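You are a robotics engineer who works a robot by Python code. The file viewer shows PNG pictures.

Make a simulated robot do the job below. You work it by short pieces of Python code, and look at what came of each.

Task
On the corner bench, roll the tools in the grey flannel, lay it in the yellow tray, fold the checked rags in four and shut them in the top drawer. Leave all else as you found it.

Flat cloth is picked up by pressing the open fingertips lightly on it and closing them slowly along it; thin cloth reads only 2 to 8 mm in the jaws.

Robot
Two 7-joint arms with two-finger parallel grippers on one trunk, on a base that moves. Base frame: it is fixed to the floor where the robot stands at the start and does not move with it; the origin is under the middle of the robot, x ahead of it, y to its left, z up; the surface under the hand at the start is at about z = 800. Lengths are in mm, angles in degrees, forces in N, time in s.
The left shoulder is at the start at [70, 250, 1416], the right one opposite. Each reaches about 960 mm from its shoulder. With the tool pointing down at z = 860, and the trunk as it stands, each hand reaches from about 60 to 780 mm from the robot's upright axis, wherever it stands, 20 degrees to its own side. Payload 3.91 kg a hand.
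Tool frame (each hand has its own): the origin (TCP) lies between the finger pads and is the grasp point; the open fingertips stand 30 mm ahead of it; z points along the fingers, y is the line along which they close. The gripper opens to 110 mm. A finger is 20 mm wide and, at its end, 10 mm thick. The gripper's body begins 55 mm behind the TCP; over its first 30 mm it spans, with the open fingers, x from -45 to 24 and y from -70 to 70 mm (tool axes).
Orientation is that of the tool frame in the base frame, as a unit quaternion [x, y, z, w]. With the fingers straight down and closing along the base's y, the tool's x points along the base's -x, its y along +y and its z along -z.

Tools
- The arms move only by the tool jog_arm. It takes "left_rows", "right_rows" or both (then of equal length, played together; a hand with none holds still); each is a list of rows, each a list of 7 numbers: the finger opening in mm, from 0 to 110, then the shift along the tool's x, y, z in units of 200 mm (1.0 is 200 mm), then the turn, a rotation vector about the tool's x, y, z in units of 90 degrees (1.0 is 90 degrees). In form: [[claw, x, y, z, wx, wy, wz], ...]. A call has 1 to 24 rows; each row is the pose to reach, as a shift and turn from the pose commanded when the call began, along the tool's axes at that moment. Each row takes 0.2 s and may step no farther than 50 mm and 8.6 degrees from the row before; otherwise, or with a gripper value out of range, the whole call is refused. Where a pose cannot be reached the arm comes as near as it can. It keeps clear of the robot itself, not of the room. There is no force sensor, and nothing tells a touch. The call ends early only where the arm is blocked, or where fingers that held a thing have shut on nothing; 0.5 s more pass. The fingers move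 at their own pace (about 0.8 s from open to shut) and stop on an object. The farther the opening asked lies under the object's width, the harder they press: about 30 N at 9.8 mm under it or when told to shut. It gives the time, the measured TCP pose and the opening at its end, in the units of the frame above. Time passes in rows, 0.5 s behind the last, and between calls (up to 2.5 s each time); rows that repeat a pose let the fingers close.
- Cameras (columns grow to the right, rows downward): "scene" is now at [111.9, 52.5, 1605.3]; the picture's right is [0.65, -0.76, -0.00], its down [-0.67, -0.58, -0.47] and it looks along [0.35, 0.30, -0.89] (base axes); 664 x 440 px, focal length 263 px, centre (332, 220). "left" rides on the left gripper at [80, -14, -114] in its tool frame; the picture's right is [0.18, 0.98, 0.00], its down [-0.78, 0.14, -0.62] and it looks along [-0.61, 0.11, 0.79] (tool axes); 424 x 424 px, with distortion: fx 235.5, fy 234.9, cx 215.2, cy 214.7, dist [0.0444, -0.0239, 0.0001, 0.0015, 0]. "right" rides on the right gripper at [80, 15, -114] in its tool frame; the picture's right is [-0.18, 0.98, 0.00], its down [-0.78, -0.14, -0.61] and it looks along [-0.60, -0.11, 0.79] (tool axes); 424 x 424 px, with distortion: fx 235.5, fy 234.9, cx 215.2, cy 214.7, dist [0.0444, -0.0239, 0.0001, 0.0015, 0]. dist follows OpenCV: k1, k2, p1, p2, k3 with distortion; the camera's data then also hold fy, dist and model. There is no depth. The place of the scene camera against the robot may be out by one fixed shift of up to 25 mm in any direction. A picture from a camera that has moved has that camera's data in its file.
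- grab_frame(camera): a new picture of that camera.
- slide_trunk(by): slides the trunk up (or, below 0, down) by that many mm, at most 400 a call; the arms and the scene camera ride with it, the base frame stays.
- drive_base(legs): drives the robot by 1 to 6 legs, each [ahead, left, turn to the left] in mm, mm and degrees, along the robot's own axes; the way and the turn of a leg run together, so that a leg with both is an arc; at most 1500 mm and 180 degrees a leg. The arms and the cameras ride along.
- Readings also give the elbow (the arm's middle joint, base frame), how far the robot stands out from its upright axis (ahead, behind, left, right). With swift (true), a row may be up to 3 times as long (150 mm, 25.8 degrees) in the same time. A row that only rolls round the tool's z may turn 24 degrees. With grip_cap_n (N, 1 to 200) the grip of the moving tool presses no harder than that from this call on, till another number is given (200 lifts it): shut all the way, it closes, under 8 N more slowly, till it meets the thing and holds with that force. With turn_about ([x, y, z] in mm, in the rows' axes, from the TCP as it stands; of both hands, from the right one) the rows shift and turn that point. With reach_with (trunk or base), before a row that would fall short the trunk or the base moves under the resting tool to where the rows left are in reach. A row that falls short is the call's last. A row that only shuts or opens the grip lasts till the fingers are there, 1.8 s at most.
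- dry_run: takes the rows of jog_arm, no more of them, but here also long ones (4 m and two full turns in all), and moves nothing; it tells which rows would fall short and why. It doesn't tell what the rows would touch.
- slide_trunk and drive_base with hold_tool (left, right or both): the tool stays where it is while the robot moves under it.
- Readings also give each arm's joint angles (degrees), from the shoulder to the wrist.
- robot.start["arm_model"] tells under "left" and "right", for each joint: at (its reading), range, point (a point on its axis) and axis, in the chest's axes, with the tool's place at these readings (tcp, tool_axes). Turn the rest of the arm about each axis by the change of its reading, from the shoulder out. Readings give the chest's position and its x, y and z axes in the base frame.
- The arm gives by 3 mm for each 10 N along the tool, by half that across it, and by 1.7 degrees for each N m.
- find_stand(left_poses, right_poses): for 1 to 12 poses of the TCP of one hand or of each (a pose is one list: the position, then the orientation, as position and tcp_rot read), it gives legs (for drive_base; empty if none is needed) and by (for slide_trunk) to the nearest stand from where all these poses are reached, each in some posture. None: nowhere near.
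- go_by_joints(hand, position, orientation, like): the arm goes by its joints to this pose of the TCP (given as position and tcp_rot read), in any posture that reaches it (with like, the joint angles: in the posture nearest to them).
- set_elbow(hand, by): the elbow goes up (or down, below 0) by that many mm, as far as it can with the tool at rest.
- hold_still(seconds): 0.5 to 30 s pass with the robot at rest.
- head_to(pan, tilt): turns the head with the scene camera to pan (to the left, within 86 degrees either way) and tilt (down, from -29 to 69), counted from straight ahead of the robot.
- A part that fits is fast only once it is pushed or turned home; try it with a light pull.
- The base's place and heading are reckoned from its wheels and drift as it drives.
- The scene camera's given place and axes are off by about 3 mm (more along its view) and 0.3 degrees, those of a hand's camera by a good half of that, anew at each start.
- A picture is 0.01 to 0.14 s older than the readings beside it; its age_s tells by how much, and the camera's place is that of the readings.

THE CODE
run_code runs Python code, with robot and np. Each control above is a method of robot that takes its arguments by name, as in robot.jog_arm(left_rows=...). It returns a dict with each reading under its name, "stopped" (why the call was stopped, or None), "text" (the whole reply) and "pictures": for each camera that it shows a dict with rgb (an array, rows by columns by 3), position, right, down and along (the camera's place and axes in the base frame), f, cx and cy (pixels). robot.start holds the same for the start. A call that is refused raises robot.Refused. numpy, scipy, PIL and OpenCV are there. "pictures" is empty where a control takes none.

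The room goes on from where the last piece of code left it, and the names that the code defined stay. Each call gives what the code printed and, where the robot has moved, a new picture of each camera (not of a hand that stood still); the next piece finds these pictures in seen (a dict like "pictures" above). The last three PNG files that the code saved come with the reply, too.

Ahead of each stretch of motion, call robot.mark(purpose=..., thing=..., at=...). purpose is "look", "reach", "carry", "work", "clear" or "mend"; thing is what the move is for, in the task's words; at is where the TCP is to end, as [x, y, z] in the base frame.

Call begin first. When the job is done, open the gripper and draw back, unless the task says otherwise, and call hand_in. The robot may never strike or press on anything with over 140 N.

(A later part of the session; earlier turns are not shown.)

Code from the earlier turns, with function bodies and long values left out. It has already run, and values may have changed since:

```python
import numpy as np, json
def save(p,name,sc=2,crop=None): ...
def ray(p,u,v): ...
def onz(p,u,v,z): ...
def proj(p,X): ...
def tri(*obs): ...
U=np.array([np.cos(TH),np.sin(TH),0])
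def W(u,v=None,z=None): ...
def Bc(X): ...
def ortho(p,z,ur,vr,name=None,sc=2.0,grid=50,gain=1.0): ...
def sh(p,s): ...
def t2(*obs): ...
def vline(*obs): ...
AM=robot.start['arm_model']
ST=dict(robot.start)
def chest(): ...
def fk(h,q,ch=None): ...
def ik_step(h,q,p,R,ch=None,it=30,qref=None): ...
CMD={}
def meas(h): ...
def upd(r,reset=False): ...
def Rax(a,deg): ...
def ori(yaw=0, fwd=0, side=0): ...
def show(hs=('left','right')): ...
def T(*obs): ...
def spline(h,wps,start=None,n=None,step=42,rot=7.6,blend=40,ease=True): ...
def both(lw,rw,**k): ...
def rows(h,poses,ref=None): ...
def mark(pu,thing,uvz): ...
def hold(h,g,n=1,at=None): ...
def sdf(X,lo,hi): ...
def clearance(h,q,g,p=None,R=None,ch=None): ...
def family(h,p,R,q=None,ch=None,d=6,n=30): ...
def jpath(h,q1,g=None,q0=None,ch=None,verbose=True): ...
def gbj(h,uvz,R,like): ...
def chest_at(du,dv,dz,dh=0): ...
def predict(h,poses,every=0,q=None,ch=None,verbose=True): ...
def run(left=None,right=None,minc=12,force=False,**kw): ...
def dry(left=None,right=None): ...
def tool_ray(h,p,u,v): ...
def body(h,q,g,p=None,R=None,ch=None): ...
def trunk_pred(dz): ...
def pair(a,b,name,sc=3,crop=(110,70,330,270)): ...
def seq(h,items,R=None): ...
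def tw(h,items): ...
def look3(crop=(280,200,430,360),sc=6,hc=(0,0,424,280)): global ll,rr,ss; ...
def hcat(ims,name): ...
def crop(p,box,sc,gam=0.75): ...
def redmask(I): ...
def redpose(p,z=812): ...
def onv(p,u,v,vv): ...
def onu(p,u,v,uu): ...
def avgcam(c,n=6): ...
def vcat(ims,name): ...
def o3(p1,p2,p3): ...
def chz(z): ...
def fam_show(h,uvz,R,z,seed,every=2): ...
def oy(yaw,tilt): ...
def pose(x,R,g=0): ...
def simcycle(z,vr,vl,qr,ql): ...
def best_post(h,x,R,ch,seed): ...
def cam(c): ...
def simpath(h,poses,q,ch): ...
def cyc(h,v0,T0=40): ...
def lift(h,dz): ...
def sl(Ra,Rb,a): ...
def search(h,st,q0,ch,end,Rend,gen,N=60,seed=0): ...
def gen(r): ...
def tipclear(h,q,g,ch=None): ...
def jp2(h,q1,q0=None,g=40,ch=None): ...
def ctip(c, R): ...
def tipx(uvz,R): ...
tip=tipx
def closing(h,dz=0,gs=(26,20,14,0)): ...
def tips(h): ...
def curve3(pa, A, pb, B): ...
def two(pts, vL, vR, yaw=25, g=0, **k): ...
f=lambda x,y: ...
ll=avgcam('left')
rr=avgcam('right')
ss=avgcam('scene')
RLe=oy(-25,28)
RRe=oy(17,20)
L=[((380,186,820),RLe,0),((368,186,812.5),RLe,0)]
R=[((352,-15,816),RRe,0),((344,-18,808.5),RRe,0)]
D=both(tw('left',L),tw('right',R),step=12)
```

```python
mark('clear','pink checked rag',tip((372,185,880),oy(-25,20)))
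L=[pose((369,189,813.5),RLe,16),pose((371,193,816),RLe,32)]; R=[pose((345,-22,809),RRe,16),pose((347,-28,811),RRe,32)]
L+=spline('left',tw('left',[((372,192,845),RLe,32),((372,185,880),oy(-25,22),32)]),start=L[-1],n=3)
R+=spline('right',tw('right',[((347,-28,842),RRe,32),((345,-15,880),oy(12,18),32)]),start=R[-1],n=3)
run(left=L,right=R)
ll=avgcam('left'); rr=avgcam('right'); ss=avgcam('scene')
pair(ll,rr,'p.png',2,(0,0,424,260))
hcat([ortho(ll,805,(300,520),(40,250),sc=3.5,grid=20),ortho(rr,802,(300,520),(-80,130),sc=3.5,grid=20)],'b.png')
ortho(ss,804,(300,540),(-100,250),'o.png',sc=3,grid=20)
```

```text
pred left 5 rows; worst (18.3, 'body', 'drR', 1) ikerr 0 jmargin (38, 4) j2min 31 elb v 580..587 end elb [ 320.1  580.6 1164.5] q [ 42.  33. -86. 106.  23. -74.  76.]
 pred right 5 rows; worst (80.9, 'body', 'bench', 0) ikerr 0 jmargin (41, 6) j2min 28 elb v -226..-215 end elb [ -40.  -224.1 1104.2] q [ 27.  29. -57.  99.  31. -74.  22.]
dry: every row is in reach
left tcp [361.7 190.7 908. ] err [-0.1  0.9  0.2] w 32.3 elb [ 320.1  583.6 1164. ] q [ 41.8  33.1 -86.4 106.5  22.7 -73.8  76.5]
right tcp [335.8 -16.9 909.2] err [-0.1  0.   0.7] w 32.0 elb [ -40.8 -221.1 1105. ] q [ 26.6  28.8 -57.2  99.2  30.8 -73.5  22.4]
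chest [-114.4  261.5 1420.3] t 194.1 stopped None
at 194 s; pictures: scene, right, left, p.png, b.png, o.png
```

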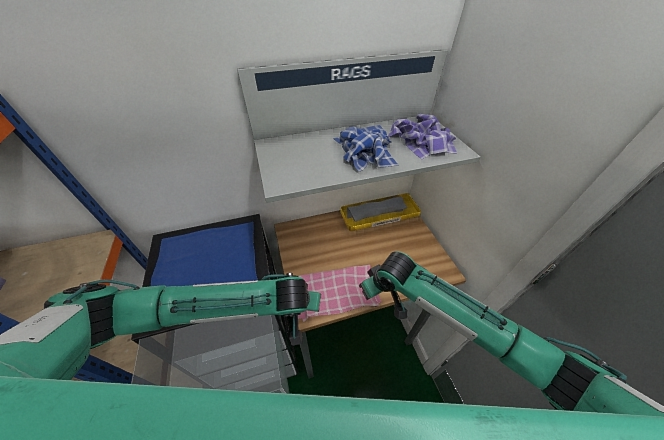

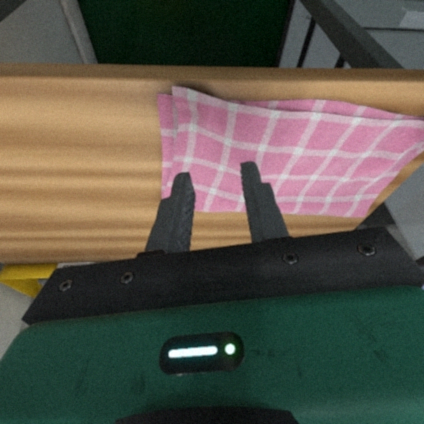

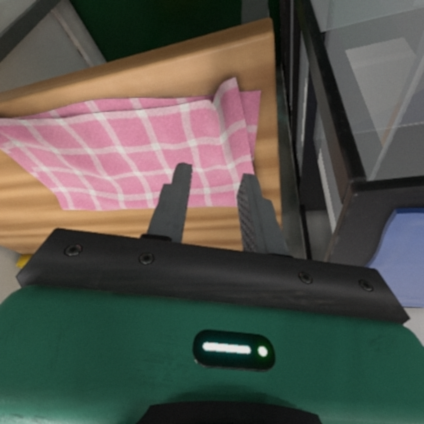

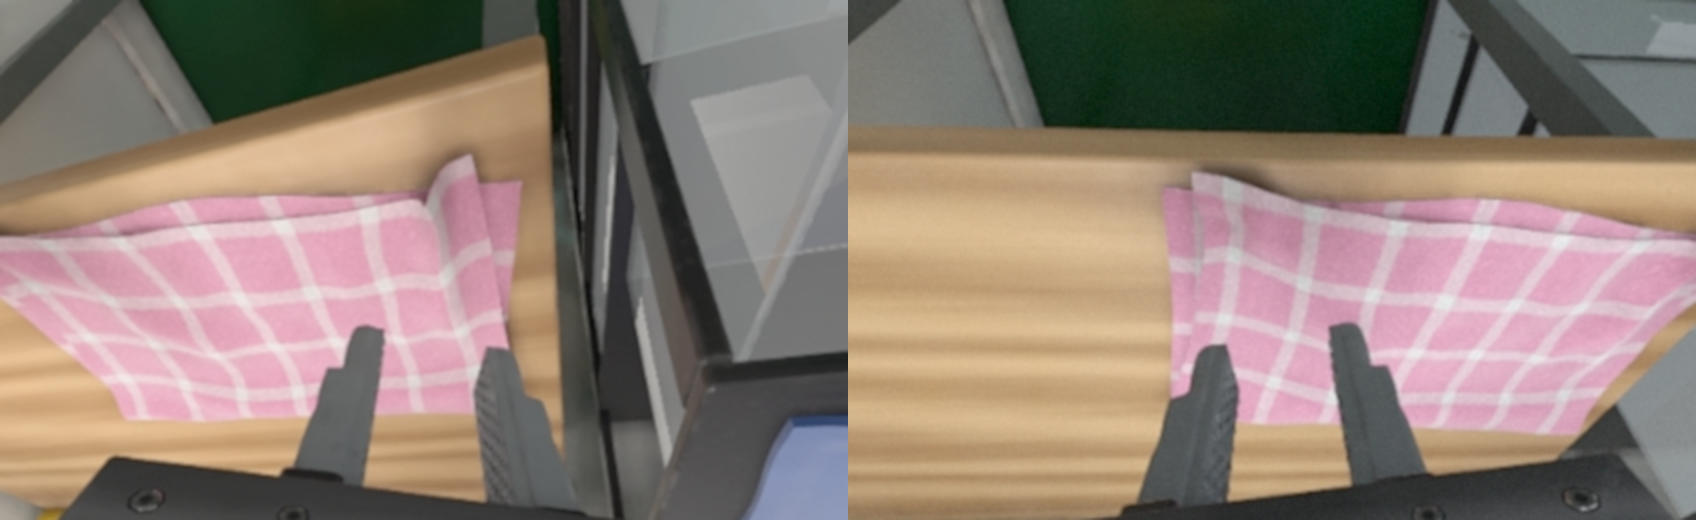

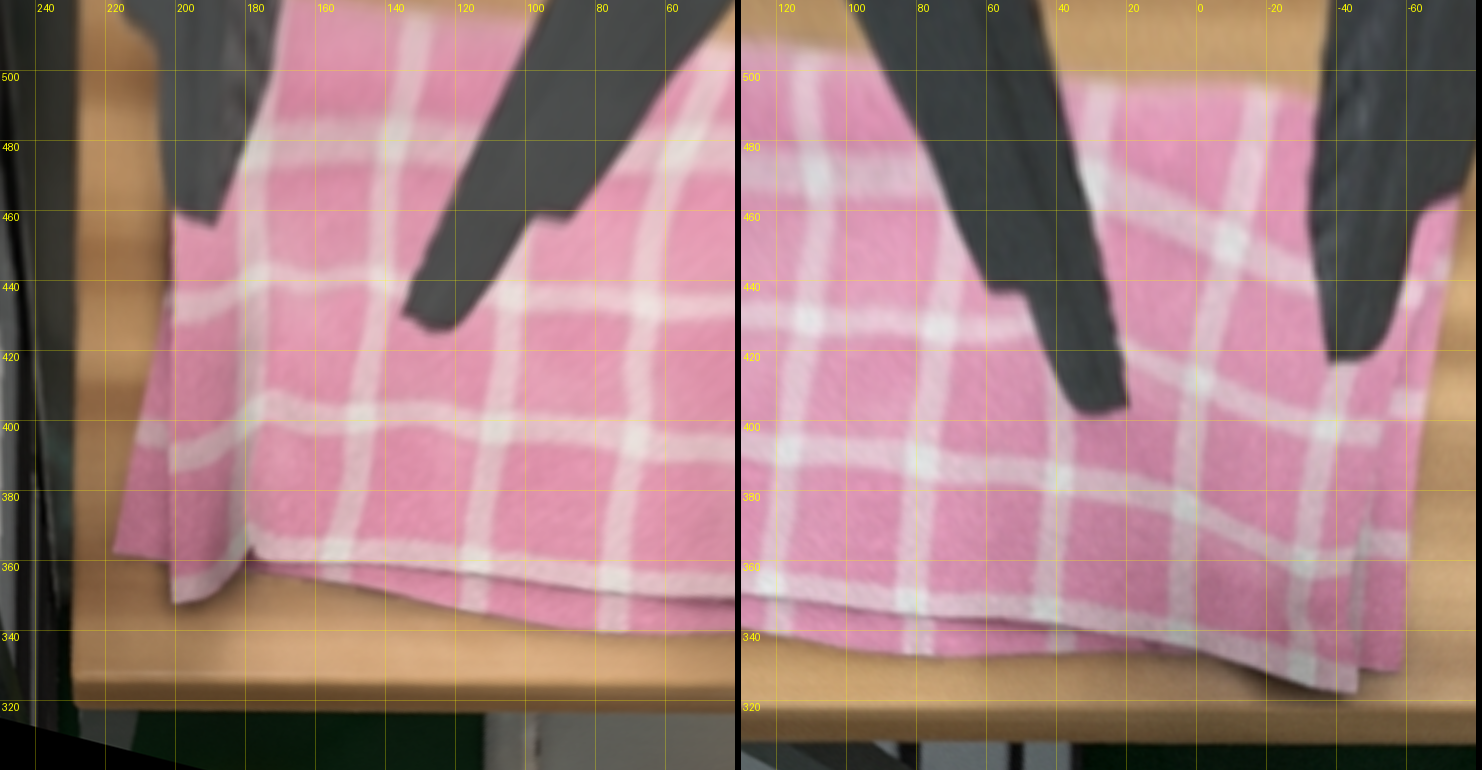

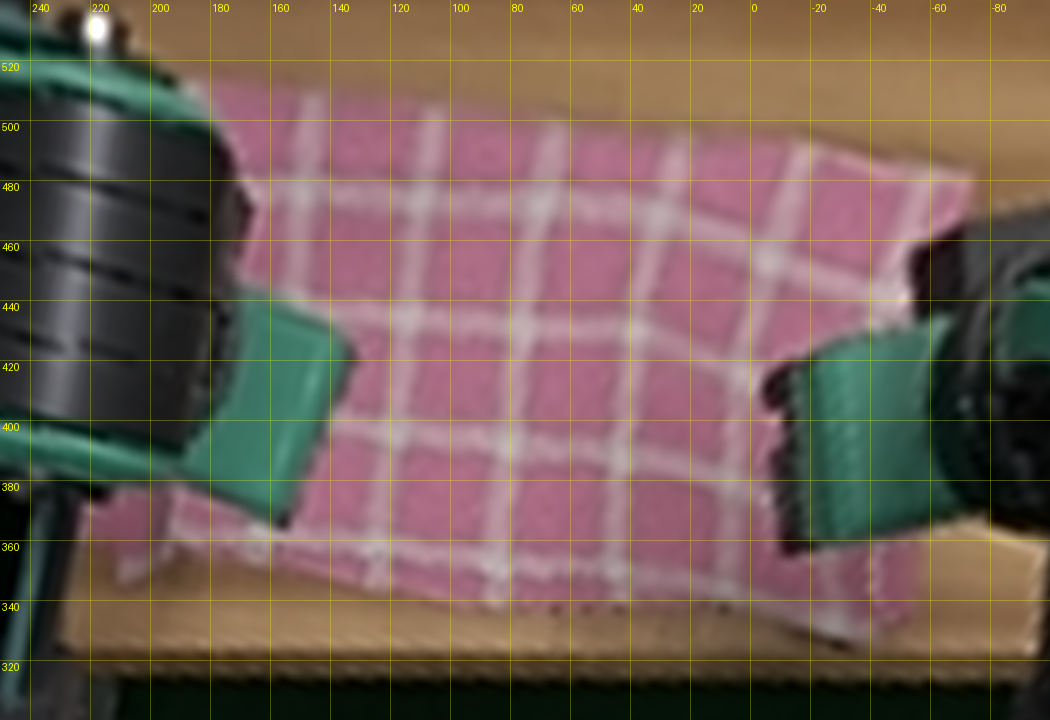

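```python
def handpts(p,R,g,h):
    S=[]
    yb=max(55,g/2+15)
    for x in(-45,-10,24):
        for y in(-yb,-yb/2,0,yb/2,yb):
            for z in(-55,-85,-115): S.append((p+R@[x,y,z],0))
    return S
def armarm(qL,qR,gL=30,gR=30,ch=None):
    A=body('left',qL,gL,ch=ch); B=body('right',qR,gR,ch=ch); best=(1e9,)
    out=[]
    tL,RL_,_,_=fk('left',qL,ch); tR,RR_,_,_=fk('right',qR,ch)
    def boxd(X,t,R): return sdf((X-t)@R,(-45,-58,-125),(24,58,-55))
    XA=np.array([a[1] for a in A]); rA=np.array([a[2] for a in A]); XB=np.array([a[1] for a in B]); rB=np.array([a[2] for a in B])
    d=np.linalg.norm(XA[:,None]-XB[None],axis=2)-rA[:,None]-rB[None]; i,j=np.unravel_index(d.argmin(),d.shape)
    out.append((round(float(d.min()),1),A[i][0],B[j][0]))
    d=boxd(XA,tR,RR_)-rA; out.append((round(float(d.min()),1),A[d.argmin()][0],'box'))
    d=boxd(XB,tL,RL_)-rB; out.append((round(float(d.min()),1),'box',B[d.argmin()][0]))
    return min(out)
def sim2(D,qL=None,qR=None,ch=None,every=0):
    q={'left':np.array(ST['left_joint angles'] if qL is None else qL,float),'right':np.array(ST['right_joint angles'] if qR is None else qR,float)}
    n=max(len(v) for v in D.values()); w=(1e9,); info={h:[(1e9,0),(1e9,),0] for h in q}
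    for i in range(n):
        for h in D:
            p,R,g=D[h][min(i,len(D[h])-1)]; q[h],e=ik_step(h,q[h],p,R,ch); rg=np.array(AM[h]['range']); m=np.minimum(q[h]-rg[:,0],rg[:,1]-q[h]); m[1]-=8
            info[h][0]=min(info[h][0],(round(float(m.min())),int(m.argmin())+1)); info[h][1]=min(info[h][1],clearance(h,q[h],g,p,R,ch)+(i,)); info[h][2]=max(info[h][2],round(e))
        a=armarm(q['left'],q['right'],ch=ch)+(i,); w=min(w,a)
        if every and i%every==every-1: print(i,a,np.round(q['left']),np.round(q['right']))
    print(n,'rows; arm-arm',w,'| L',info['left'],np.round(q['left']),'| R',info['right'],np.round(q['right']))
    return q['left'],q['right']
def fold2(pl,pr,el,er,Rl,Rr,lean=25,H=80,step=26):
    out={}
    wp={}
    for h,p,e,R in (('left',pl,el,Rl),('right',pr,er,Rr)):
        p=np.array(p,float); e=np.array(e,float); L=[]
        for a,hh,ln in ((0.06,0.45,0),(0.25,0.9,0.15),(0.5,1,0.45),(0.8,0.7,0.85),(1,0,1)):
            x=p*(1-a)+e*a; x[2]+=H*hh; L.append((x,Rax(U,lean*ln)@R,0))
        wp[h]=tw(h,L)
    st={'left':pose(pl,Rl),'right':pose(pr,Rr)}
    n=max(len(spline(h,wp[h],start=st[h],step=step)) for h in wp)
    return {h:spline(h,wp[h],start=st[h],n=n) for h in wp}
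print(Bc((Rax(U,20)@ori())[:,2]))
pl=(496,186,802); pr=(378,198,800); el=(470,-48,815); er=(352,-26,812)
for fr,fl in ((12,-6),(8,-4),(14,0)):
    Rr=ori(-6,fr); Rl=ori(-186,fl); Rm=ori(-100,8)
    D=both(tw('left',[((440,195,900),Rm,30),((496,188,850),Rl,30),(pl,Rl,30)]),tw('right',[((350,10,885),ori(5,16),30),((372,150,860),Rr,30),((378,198,840),Rr,30),(pr,Rr,30)]))
    qL,qR=sim2(D)
    for lean in(20,35): sim2(fold2(pl,pr,el,er,Rl,Rr,lean),qL,qR)
```

```text
[-0.   0.3 -0.9]
24 rows; arm-arm (-1.1, 'body', 'box', 16) | L [(33, 2), (16.1, 'fore', 'bracketL', 21), 0] [  63.   18. -108.   59.   85.  -57. -122.] | R [(13, 2), (30.2, 'body', 'cab', 23), 0] [ 26.  -2. -64.  71.  14. -76.  47.]
14 rows; arm-arm (40.8, 'box', 'body', 13) | L [(-1, 2), (-18.0, 'fore', 'shelf', 4), 71] [  57.  -16.  -85.   18.   64.  -72. -127.] | R [(14, 2), (38.6, 'body', 'cab', 0), 0] [ 22.  23. -45.  81.  48. -66.  19.]
14 rows; arm-arm (34.9, 'box', 'body', 13) | L [(-1, 2), (-16.7, 'fore', 'shelf', 4), 110] [  57.  -16.  -85.   18.   60.  -78. -125.] | R [(14, 2), (38.9, 'body', 'cab', 0), 0] [ 20.  23. -38.  74.  66. -65.   5.]
24 rows; arm-arm (-7.6, 'box', 'body', 15) | L [(34, 2), (18.2, 'fore', 'bracketL', 21), 0] [  63.   19. -109.   60.   83.  -56. -119.] | R [(11, 2), (30.0, 'body', 'cab', 23), 0] [ 27.  -4. -63.  68.  18. -78.  45.]
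14 rows; arm-arm (22.8, 'fore', 'wrist', 9) | L [(-5, 2), (-15.1, 'fore', 'shelf', 4), 62] [  57.  -20.  -85.   12.   62.  -71. -127.] | R [(12, 2), (37.6, 'body', 'cab', 0), 0] [ 23.  22. -44.  79.  49. -71.  17.]
14 rows; arm-arm (24.1, 'box', 'body', 13) | L [(-1, 2), (-13.9, 'fore', 'shelf', 4), 108] [  56.  -16.  -86.   21.   58.  -79. -123.] | R [(12, 2), (37.9, 'body', 'cab', 0), 0] [ 22.  21. -37.  72.  66. -70.   4.]
24 rows; arm-arm (-2.6, 'body', 'box', 16) | L [(34, 2), (22.4, 'fore', 'shelf', 21), 0] [  64.   19. -112.   64.   78.  -53. -113.] | R [(13, 2), (30.4, 'body', 'cab', 23), 0] [ 25.  -2. -64.  72.  13. -75.  47.]
14 rows; arm-arm (32.3, 'box', 'body', 13) | L [(-2, 2), (-8.3, 'fore', 'shelf', 4), 58] [  56.  -17.  -85.   20.   56.  -72. -122.] | R [(14, 2), (39.1, 'body', 'cab', 0), 0] [ 21.  24. -45.  82.  48. -64.  20.]
14 rows; arm-arm (28.7, 'fore', 'wrist', 8) | L [(-7, 2), (-7.1, 'fore', 'shelf', 4), 97] [  56.  -22.  -86.    9.   56.  -75. -125.] | R [(14, 2), (39.3, 'body', 'cab', 0), 0] [ 20.  24. -39.  75.  67. -63.   6.]
at 194 s; pictures: none, as the robot has not moved
```

```python
c0,C0=chest()
qL0=np.array(ST['left_joint angles']); qR0=np.array(ST['right_joint angles'])
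def lowered(dz,keep=True):
    # postures after sliding the trunk with tools held in place
    qL,qR=qL0.copy(),qR0.copy()
    for a in np.linspace(0,1,6)[1:]:
        ch=chz(c0[2]+dz*a)
        qL,_=ik_step('left',qL,*CMD['left'],ch); qR,_=ik_step('right',qR,*CMD['right'],ch)
    return qL,qR,ch
for dz in (-100,-160,-220):
    qa,qb,ch=lowered(dz); print('dz',dz,np.round(qa),np.round(qb))
    Rr=ori(-6,14); Rl=ori(-186,0); Rm=ori(-100,8)
    D=both(tw('left',[((440,185,900),Rm,30),((496,186,860),Rl,30),((496,186,850),Rl,30),(pl,Rl,30)]),tw('right',[((345,0,885),ori(5,16),30),((360,60,875),Rr,30),((378,198,840),Rr,30),(pr,Rr,30)]))
    qL,qR=sim2(D,qa,qb,ch)
    for lean in(-15,0,15): sim2(fold2(pl,pr,el,er,Rl,Rr,lean,H=52),qL,qR,ch)
```

```text
dz -100 [ 48.  35. -82. 117.  31. -84.  76.] [ 32.  30. -54. 109.  36. -86.  25.]
24 rows; arm-arm (-0.9, 'box', 'body', 14) | L [(27, 4), (26.0, 'fore', 'bracketL', 21), 0] [  69.   27. -104.   79.   75.  -64. -108.] | R [(16, 2), (30.4, 'body', 'cab', 23), 0] [ 30.   1. -65.  86.  18. -88.  51.]
12 rows; arm-arm (50.3, 'box', 'body', 0) | L [(18, 2), (20.4, 'fore', 'shelf', 5), 0] [  66.    3.  -96.   55.   78.  -56. -111.] | R [(16, 6), (40.3, 'body', 'cab', 0), 0] [ 32.  23. -62.  99.  18. -93.  43.]
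12 rows; arm-arm (49.2, 'fore', 'wrist', 11) | L [(7, 2), (14.7, 'fore', 'shelf', 5), 0] [  68.   -8. -100.   40.   80.  -69. -114.] | R [(17, 2), (40.6, 'body', 'cab', 0), 0] [ 28.  26. -53.  99.  30. -84.  38.]
12 rows; arm-arm (32.2, 'fore', 'wrist', 10) | L [(-7, 2), (13.2, 'fore', 'shelf', 4), 10] [  65.  -22.  -93.   15.   69.  -81. -124.] | R [(17, 2), (40.9, 'body', 'cab', 0), 0] [ 25.  28. -45.  97.  44. -77.  31.]
dz -160 [ 52.  36. -79. 123.  37. -90.  76.] [ 36.  30. -52. 114.  40. -93.  27.]
24 rows; arm-arm (-0.9, 'box', 'body', 14) | L [(22, 4), (26.6, 'wrist', 'bracketL', 20), 0] [  71.   30.  -98.   85.   74.  -72. -107.] | R [(12, 6), (30.4, 'body', 'cab', 23), 0] [ 34.   1. -65.  93.  22. -96.  53.]
12 rows; arm-arm (50.2, 'box', 'body', 0) | L [(20, 2), (33.9, 'fore', 'bracketL', 4), 0] [  69.    5.  -92.   63.   76.  -62. -107.] | R [(9, 6), (40.3, 'body', 'cab', 0), 0] [  36.   24.  -62.  105.   23. -100.   44.]
12 rows; arm-arm (50.2, 'box', 'body', 0) | L [(11, 2), (29.2, 'fore', 'shelf', 5), 0] [  72.   -4.  -95.   50.   78.  -75. -109.] | R [(13, 6), (40.6, 'body', 'cab', 0), 0] [ 32.  27. -52. 106.  34. -92.  40.]
12 rows; arm-arm (40.9, 'fore', 'wrist', 11) | L [(-4, 2), (26.8, 'fore', 'shelf', 6), 0] [  72.  -19. -100.   26.   80.  -86. -118.] | R [(15, 6), (40.9, 'body', 'cab', 0), 0] [ 27.  28. -43. 104.  46. -84.  34.]
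dz -220 [ 57.  36. -75. 127.  43. -97.  77.] [  40.   29.  -49.  118.   45. -101.   29.]
24 rows; arm-arm (-0.8, 'box', 'body', 14) | L [(18, 4), (26.6, 'wrist', 'bracketL', 20), 0] [  73.   32.  -92.   90.   75.  -79. -106.] | R [(5, 6), (30.4, 'body', 'cab', 23), 0] [  39.    1.  -64.   98.   26. -103.   56.]
12 rows; arm-arm (50.2, 'box', 'body', 0) | L [(22, 2), (40.8, 'body', 'cab', 0), 0] [  71.    7.  -87.   68.   75.  -69. -105.] | R [(3, 6), (40.3, 'body', 'cab', 0), 0] [  41.   25.  -61.  110.   28. -107.   46.]
12 rows; arm-arm (50.2, 'box', 'body', 0) | L [(13, 2), (40.8, 'wrist', 'lamp', 5), 0] [  75.   -2.  -91.   56.   77.  -81. -107.] | R [(6, 6), (40.6, 'body', 'cab', 0), 0] [ 36.  27. -50. 111.  38. -99.  42.]
12 rows; arm-arm (46.3, 'fore', 'wrist', 11) | L [(1, 2), (41.2, 'fore', 'bracketL', 4), 0] [  76.  -14.  -95.   37.   79.  -92. -113.] | R [(8, 6), (40.9, 'body', 'cab', 0), 0] [ 30.  28. -40. 109.  49. -92.  37.]
at 194 s; pictures: none, as the robot has not moved
```

```python
mark('reach','pink checked rag',tip((496,186,850),ori(-186,0)))
r=upd(robot.slide_trunk(by=-170,hold_tool='both'),True); show(); c0,C0=chest()
Rr=ori(-6,14); Rl=ori(-186,0); Rm=ori(-105,8)
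Lp=spline('left',tw('left',[((445,180,895),Rm,30),((496,186,850),Rl,30)]),rot=8.2)
Rp=spline('right',tw('right',[((345,20,880),ori(0,16),30),((356,120,865),Rr,30),((368,190,850),Rr,30)]),n=9)
Rp=hold('right',32,len(Lp)+3-len(Rp))+Rp
D=dict(left=Lp,right=Rp); sim2(D,every=3)
```

```text
left tcp [361.8 190.5 908.8] err [0. 0. 0.] w 32.3 elb [ 363.   584.4 1053.8] q [ 53.3  35.7 -78.7 123.9  37.6 -91.9  77. ]
right tcp [335.5 -16.9 909.9] err [0. 0. 0.] w 32.0 elb [   1.9 -252.   978.1] q [ 37.   30.8 -51.7 115.7  41.6 -94.1  28. ]
chest [-114.6  261.6 1250.9] t 197.2 stopped None
2 (81.6, 'body', 'box', 2) [ 59.  37. -81. 120.  47. -87.  54.] [ 37.  30. -52. 115.  42. -94.  28.]
5 (85.1, 'body', 'box', 5) [ 65.  36. -84. 114.  56. -85.  28.] [ 37.  30. -52. 115.  42. -94.  28.]
8 (99.5, 'body', 'box', 8) [ 70.  35. -88. 108.  63. -85.   1.] [ 37.  30. -52. 115.  42. -94.  28.]
11 (121.2, 'body', 'box', 11) [ 73.  34. -91. 104.  67. -83. -26.] [ 37.  30. -52. 115.  42. -94.  28.]
14 (129.9, 'body', 'box', 14) [ 74.  34. -93.  99.  71. -79. -54.] [ 37.  30. -52. 115.  42. -94.  28.]
17 (88.1, 'body', 'box', 17) [ 75.  33. -95.  94.  75. -77. -82.] [  37.   22.  -54.  113.   35. -102.   43.]
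20 (63.9, 'box', 'body', 20) [  76.   32.  -96.   90.   77.  -76. -106.] [  37.   11.  -59.  107.   29. -105.   52.]
23 (59.6, 'box', 'body', 23) [  76.   32.  -96.   90.   77.  -76. -106.] [  37.    2.  -63.  100.   25. -104.   55.]
24 rows; arm-arm (59.6, 'box', 'body', 23) | L [(21, 4), (34.7, 'wrist', 'bracketL', 18), 0] [  76.   32.  -96.   90.   77.  -76. -106.] | R [(10, 6), (66.6, 'body', 'drR', 23), 0] [  37.    2.  -63.  100.   25. -104.   55.]
at 197 s; pictures: scene
```

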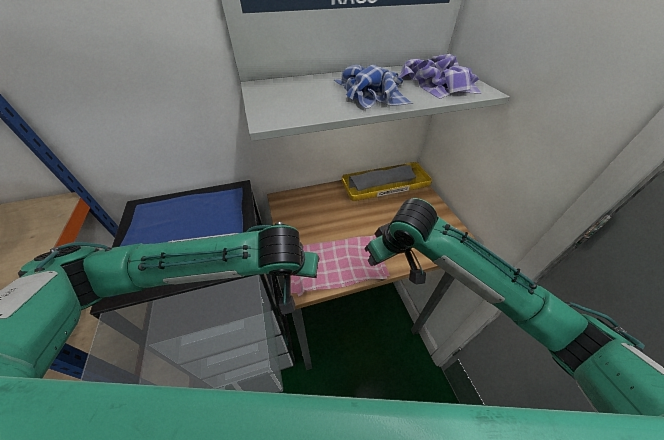

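```python
run(**D)
ll=avgcam('left'); rr=avgcam('right'); ss=avgcam('scene')
pair(ll,rr,'p.png',2,(0,0,424,260))
hcat([ortho(ll,805,(330,560),(100,250),sc=4,grid=20),ortho(rr,802,(330,560),(100,250),sc=4,grid=20)],'b.png')
ortho(ss,804,(300,540),(-100,250),'o.png',sc=3,grid=20)
```

```text
pred left 21 rows; worst (34.5, 'wrist', 'bracketL', 18) ikerr 0 jmargin (21, 4) j2min 32 elb v 536..583 end elb [ 417.9  536.  1163.1] q [  76.   32.  -96.   90.   77.  -76. -105.]
 pred right 24 rows; worst (66.6, 'body', 'drR', 23) ikerr 0 jmargin (10, 6) j2min 2 elb v -254..-82 end elb [ 94.8 -81.8 936.7] q [  37.    2.  -63.  101.   25. -104.   56.]
dry: every row is in reach
left tcp [496.2 185.3 879.6] err [ 0.2 -0.7 -0.4] w 29.4 elb [ 418.2  537.2 1160.1] q [  75.4   31.6  -95.7   90.6   76.8  -77.2 -104.5]
right tcp [360.8 190.  878.3] err [ 0.   0.  -0.8] w 29.1 elb [ 93.2 -81.3 936. ] q [  36.9    2.5  -63.1  101.    25.1 -103.9   55.6]
chest [-114.   262.3 1250.3] t 203.0 stopped None
at 203 s; pictures: scene, right, left, p.png, b.png, o.png
```

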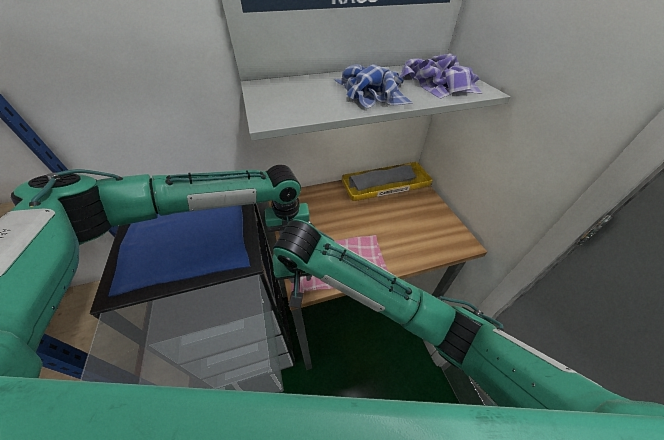

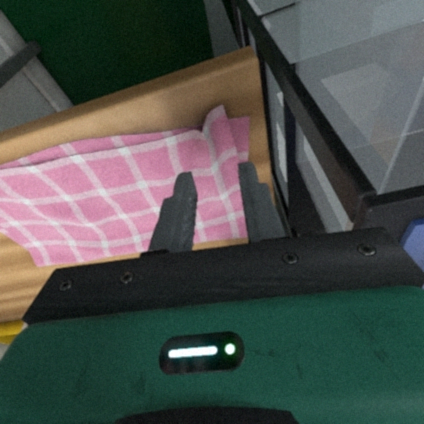

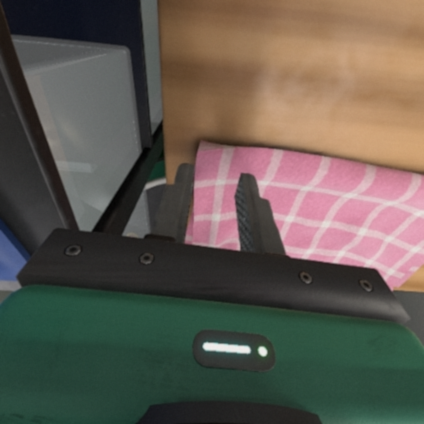

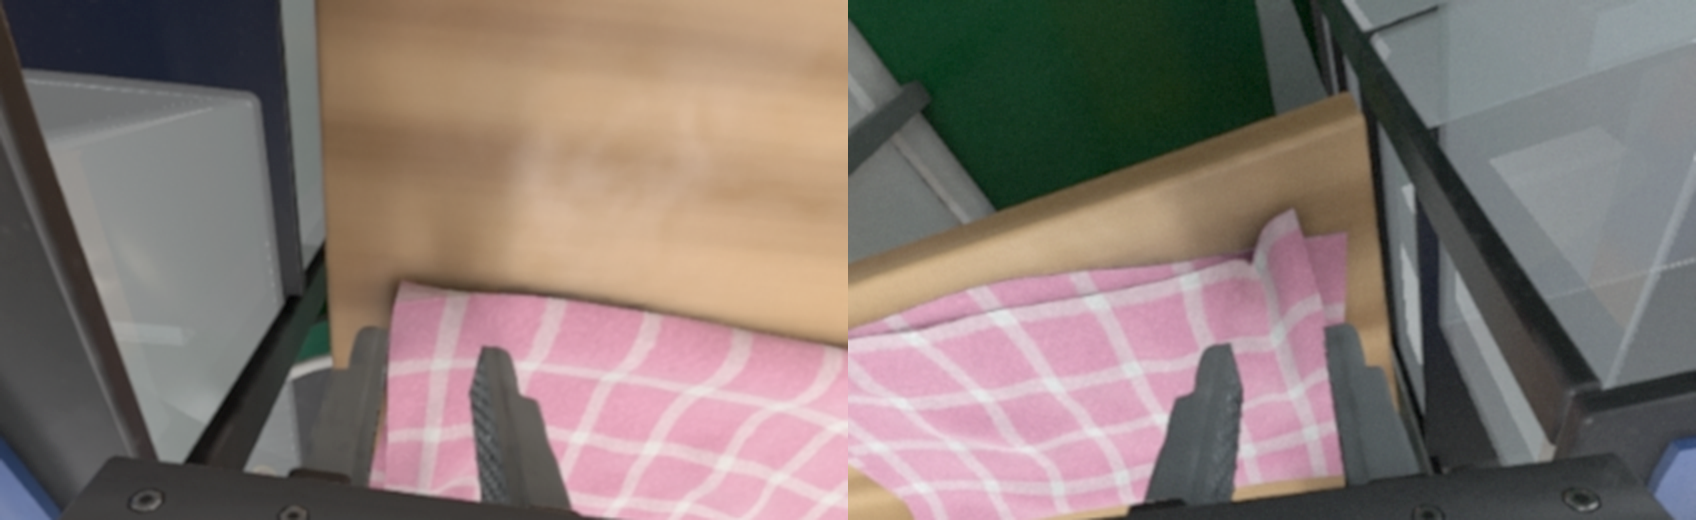

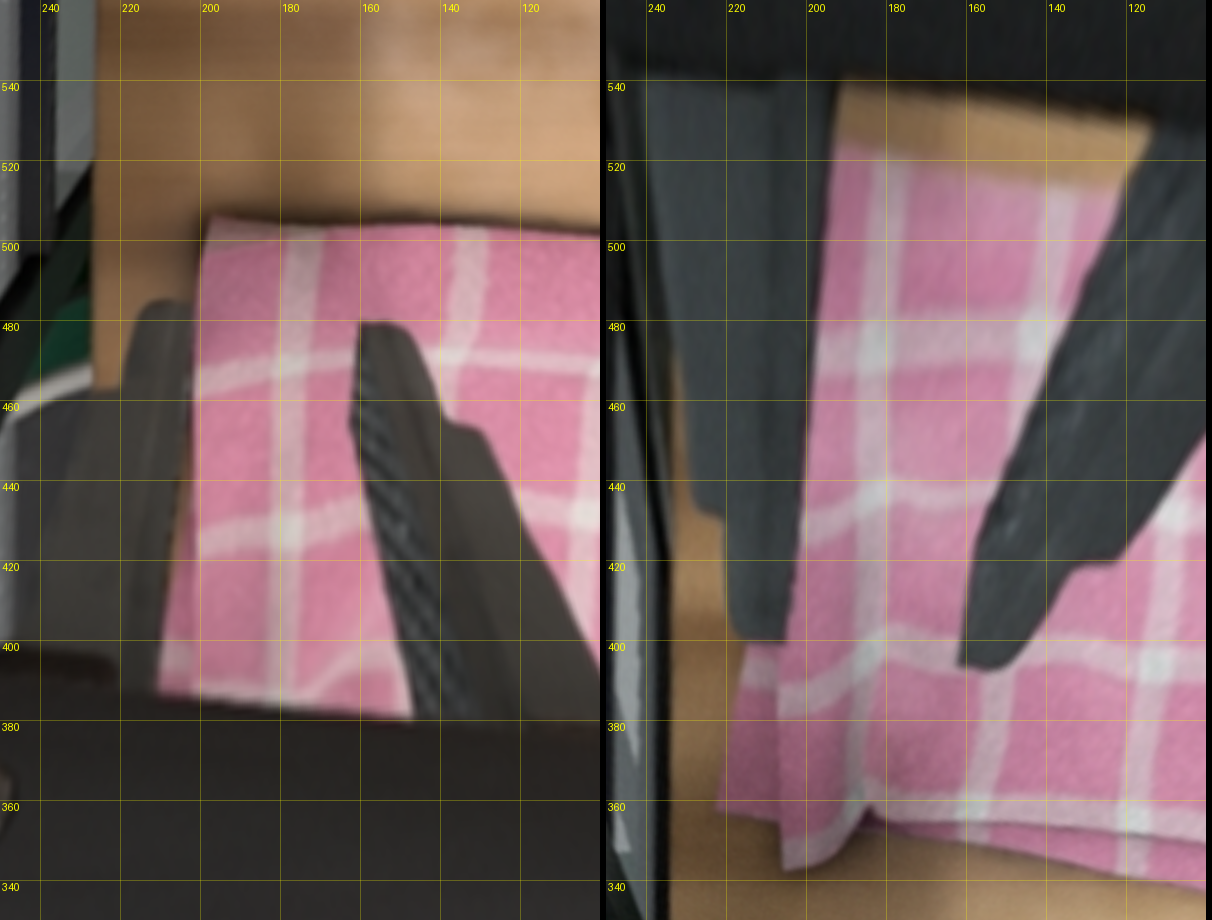

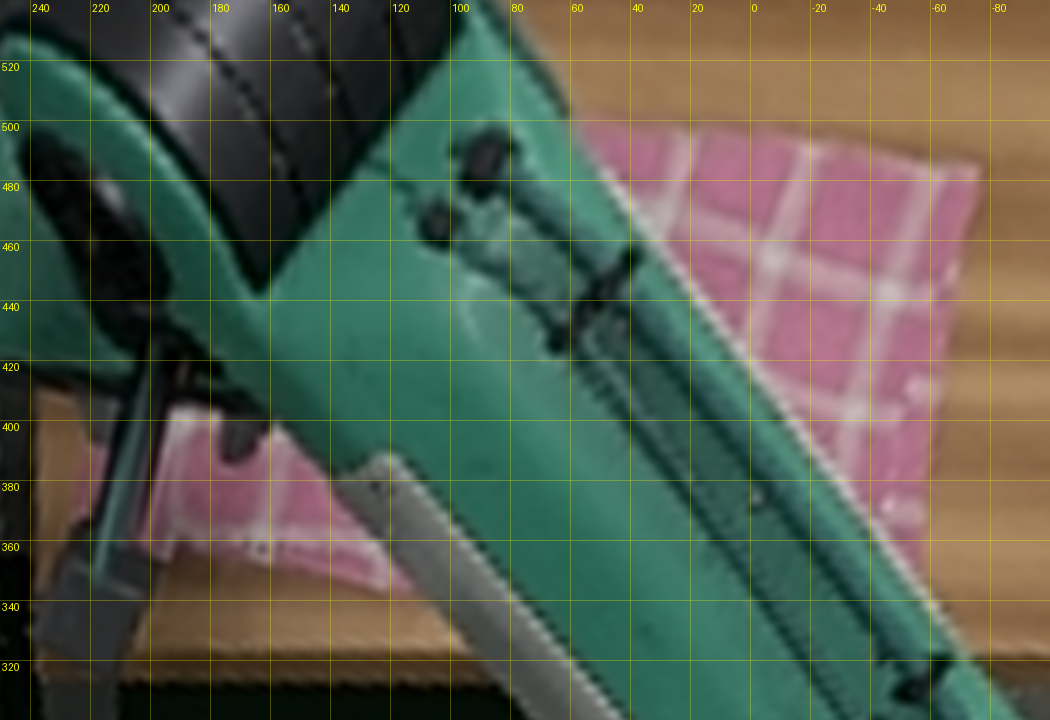

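```python
pl=np.array((488,181.5,802.0)); pr=np.array((377,197.5,800.5))
L=[pose(pl+(2,1,28),Rl,28),pose(pl+(0,0,9),Rl,28),pose(pl,Rl,28)]
R=[pose(pr+(-3,-2,28),Rr,30),pose(pr+(0,0,9),Rr,30),pose(pr,Rr,30)]
sim2(dict(left=L,right=R))
mark('reach','pink checked rag',tip(pr,Rr))
run(left=L,right=R)
ll=avgcam('left'); rr=avgcam('right'); pair(ll,rr,'p.png',3,(90,90,340,260))
```

```text
3 rows; arm-arm (43.7, 'box', 'body', 1) | L [(40, 6), (37.1, 'body', 'cab', 2), 0] [  72.   30.  -97.   87.   74.  -73. -105.] | R [(14, 6), (30.9, 'body', 'cab', 2), 0] [ 35.   2. -65.  94.  23. -97.  54.]
 pred left 3 rows; worst (37.1, 'body', 'cab', 2) ikerr 0 jmargin (40, 6) j2min 30 elb v 527..532 end elb [ 413.1  527.  1136.1] q [  72.   30.  -97.   88.   74.  -73. -105.]
 pred right 3 rows; worst (30.9, 'body', 'cab', 2) ikerr 0 jmargin (14, 6) j2min 2 elb v -77..-76 end elb [ 85.  -75.7 927.4] q [ 35.   2. -65.  95.  23. -97.  55.]
dry: every row is in reach
left tcp [488.  180.8 834.5] err [-0.  -0.7  2.5] w 25.9 elb [ 412.3  528.1 1135.1] q [  71.5   29.8  -96.8   87.8   73.6  -73.9 -104.4]
right tcp [368.9 197.8 833.1] err [-0.8  0.3  3.5] w 29.1 elb [ 84.7 -72.6 928.1] q [ 35.    1.9 -65.   95.   22.5 -97.7  54.5]
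chest [-115.5  262.5 1250.4] t 204.2 stopped None
at 204 s; pictures: scene, right, left, p.png
```

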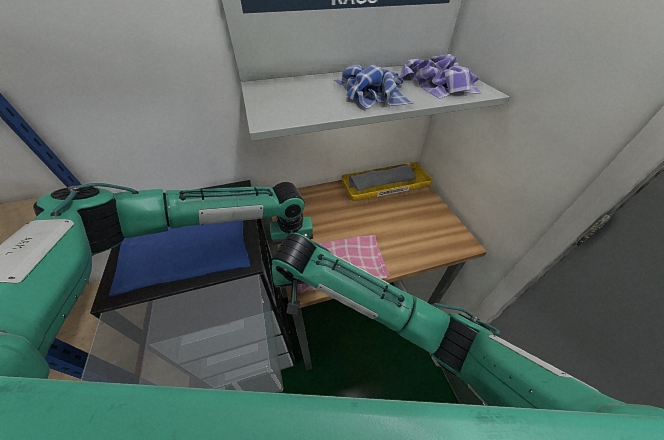

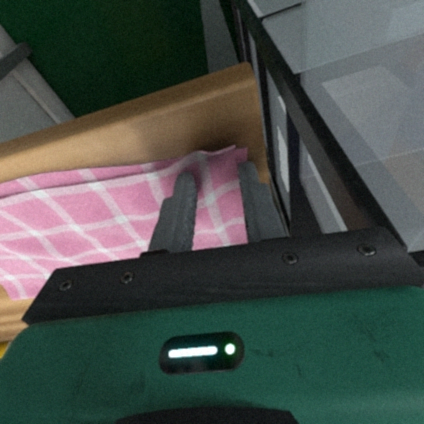

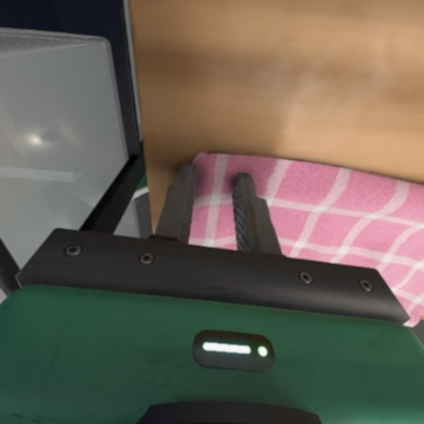

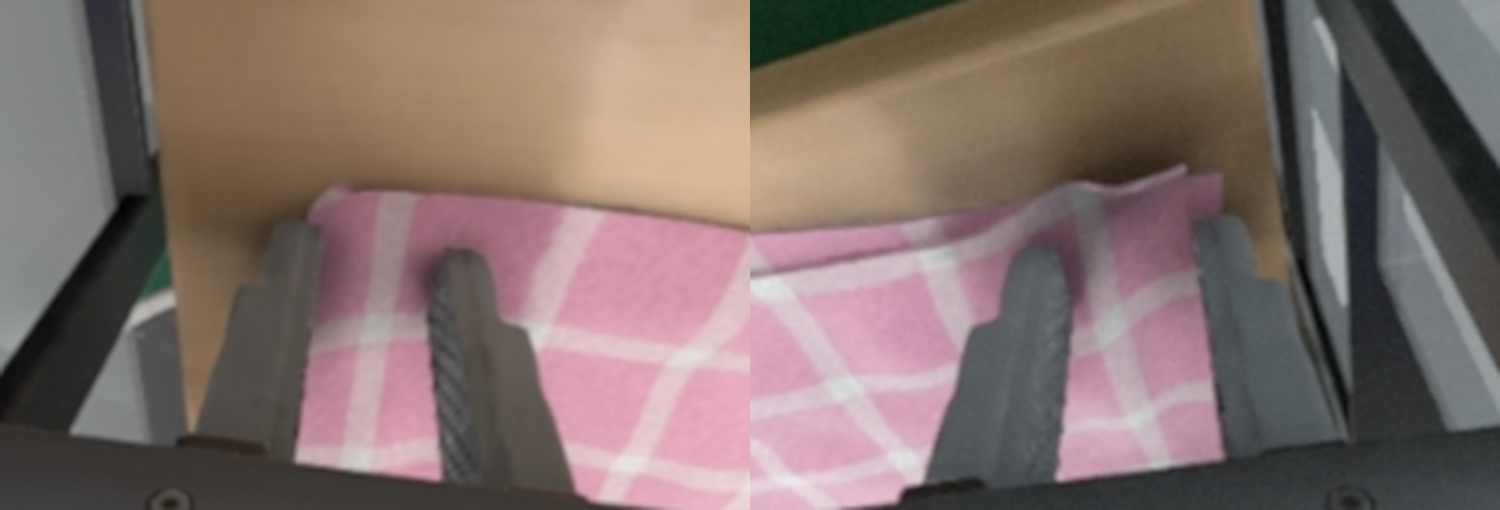

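```python
mark('work','pink checked rag',tip((352,-26,812),Rr))
run(left=closing('left',0,(20,13,0)),right=closing('right',0.5,(22,14,0)),grip_cap_n=20)
if min(ST['left_gripper_width'],ST['right_gripper_width'])>1:
    run(left=[pose(pl+(0,-2,10),Rl),pose(pl+(-1,-8,26),Rl),pose(pl+(-2,-18,38),Rl)],right=[pose(pr+(0,-2,10),Rr),pose(pr+(-1,-8,26),Rr),pose(pr+(-2,-18,38),Rr)])
ll=avgcam('left'); rr=avgcam('right'); pair(ll,rr,'p.png',2,(0,40,424,260))
```

```text
pred left 3 rows; worst (37.1, 'body', 'cab', 0) ikerr 0 jmargin (41, 6) j2min 30 elb v 527..527 end elb [ 411.   526.9 1134.4] q [  71.   30.  -97.   88.   74.  -74. -105.]
 pred right 3 rows; worst (31.0, 'body', 'cab', 0) ikerr 0 jmargin (18, 6) j2min 2 elb v -74..-74 end elb [ 83.2 -74.1 927. ] q [ 35.   2. -65.  95.  23. -97.  54.]
dry: every row is in reach
left tcp [487.9 181.2 834.9] err [-0.1 -0.3  2.9] w 1.6 elb [ 412.3  528.1 1135.1] q [  71.5   29.8  -96.7   87.8   73.7  -74.  -104.5]
right tcp [368.9 198.4 832.9] err [-0.8  0.9  2.8] w 2.6 elb [ 84.6 -72.5 927.1] q [ 35.    1.8 -64.9  95.   22.5 -97.6  54.5]
chest [-115.7  262.8 1250.2] t 206.3 stopped None
 pred left 3 rows; worst (39.7, 'body', 'cab', 0) ikerr 0 jmargin (38, 6) j2min 29 elb v 517..527 end elb [ 416.8  516.5 1150.4] q [  74.   29.  -95.   89.   76.  -77. -103.]
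 pred right 3 rows; worst (35.9, 'body', 'cab', 0) ikerr 0 jmargin (13, 6) j2min 2 elb v -87..-75 end elb [ 89.7 -86.6 934.9] q [  37.    3.  -62.   99.   25. -102.   54.]
dry: every row is in reach
left tcp [486.5 163.4 869.2] err [ 0.5 -0.1 -0.8] w 1.6 elb [ 418.3  516.7 1153. ] q [  74.6   28.5  -96.1   88.9   76.2  -76.6 -103. ]
right tcp [367.6 179.1 867.1] err [-0.1 -0.4 -0.5] w 2.6 elb [ 88.3 -85.3 934. ] q [  36.4    3.4  -62.4   99.7   24.7 -102.2   54. ]
chest [-113.8  262.6 1250.5] t 207.5 stopped None
at 208 s; pictures: scene, right, left, p.png
```

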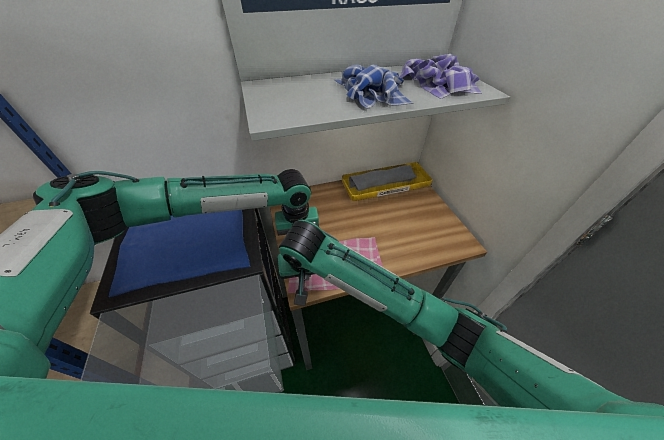

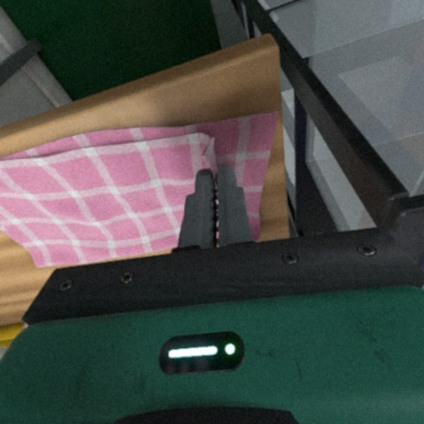

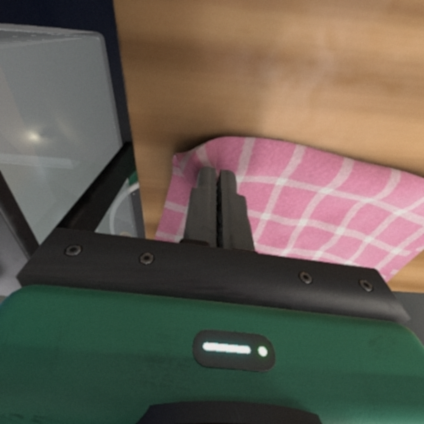

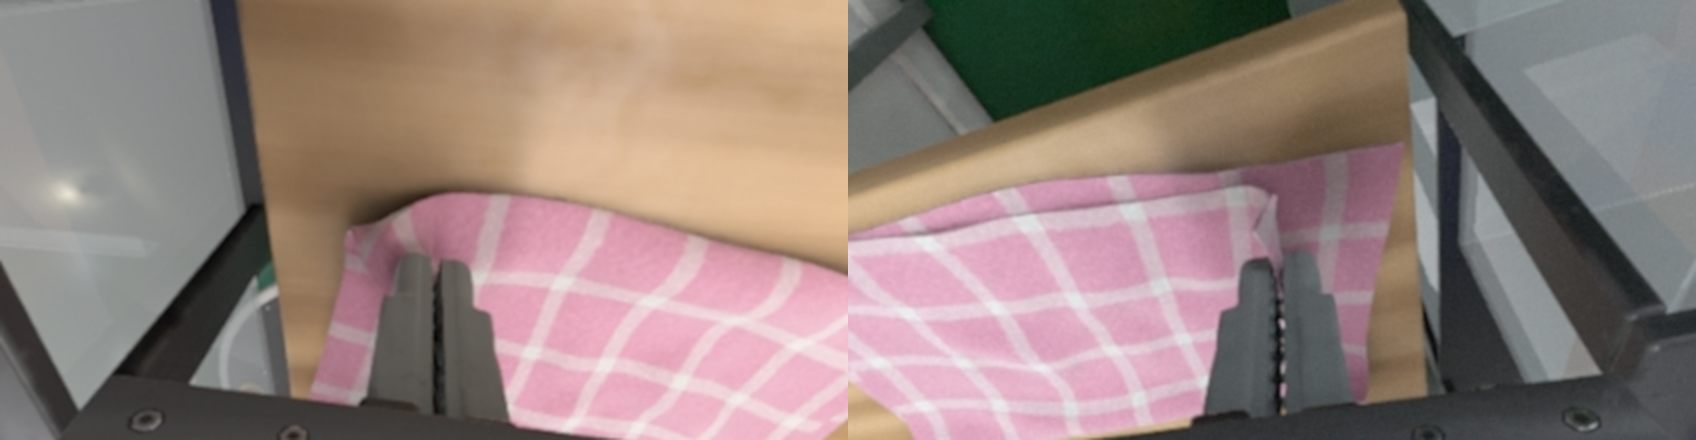

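```python
hcat([ortho(ll,803,(330,560),(100,250),sc=4,grid=20),ortho(rr,801,(330,560),(100,250),sc=4,grid=20)],'b.png')
```

```text
at 208 s; pictures: b.png
```

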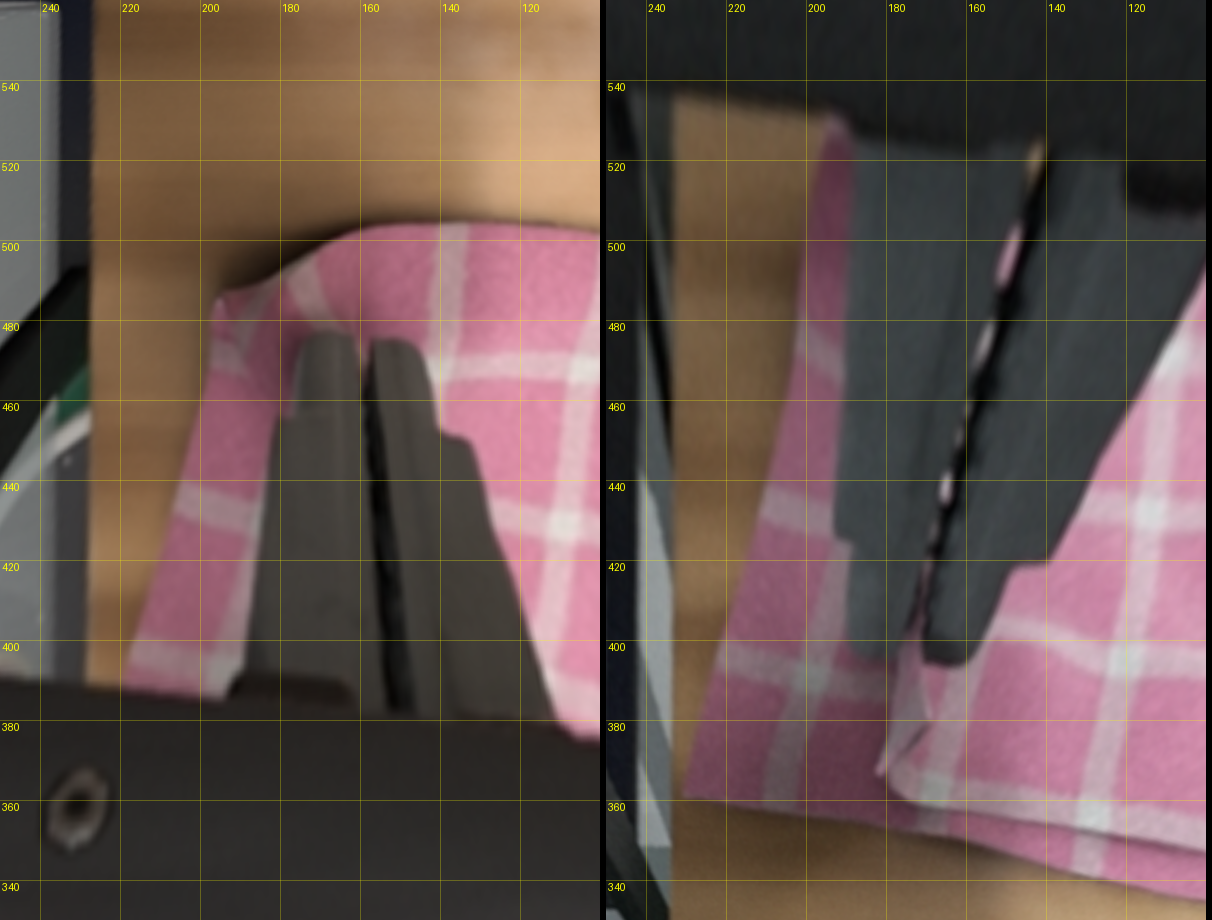

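```python
Rr4=Rax(U,-4)@Rr
mark('mend','pink checked rag',tip((377,199,802),Rr4))
L=[pose(pl+(-1,-10,26),Rl),pose(pl+(0,-5,12),Rl)]
R=[pose((376,183,824),Rax(U,-2)@Rr,0),pose((377,186,809),Rr4,0),pose((378,192,808.5),Rr4,14),pose((378.5,199,808),Rr4,31),pose((378.5,199,805),Rr4,31),pose((378.5,199,801.8),Rr4,31)]
run(left=L,right=R)
ll=avgcam('left'); rr=avgcam('right'); pair(ll,rr,'p.png',3,(90,90,340,260))
```

```text
pred left 2 rows; worst (43.0, 'body', 'cab', 1) ikerr 0 jmargin (40, 6) j2min 29 elb v 522..524 end elb [ 415.4  524.  1141.8] q [  73.   30.  -97.   88.   75.  -74. -104.]
 pred right 6 rows; worst (22.7, 'body', 'cab', 5) ikerr 0 jmargin (13, 6) j2min 0 elb v -82..-66 end elb [ 93.5 -65.7 931.3] q [  36.    0.  -67.   93.   21. -100.   55.]
dry: every row is in reach
left tcp [487.7 176.5 843.7] err [-0.3 -0.  -0.3] w 1.6 elb [ 414.6  524.6 1140.9] q [  72.4   29.5  -96.8   88.1   74.5  -74.5 -104. ]
right tcp [370.7 201.8 832.9] err [-0.5  0.7  2.1] w 31.4 elb [ 94.2 -66.2 932.8] q [ 36.4   0.6 -67.2  93.6  21.  -99.8  55.5]
chest [-114.3  262.5 1250.7] t 208.9 stopped None
at 209 s; pictures: scene, right, left, p.png
```

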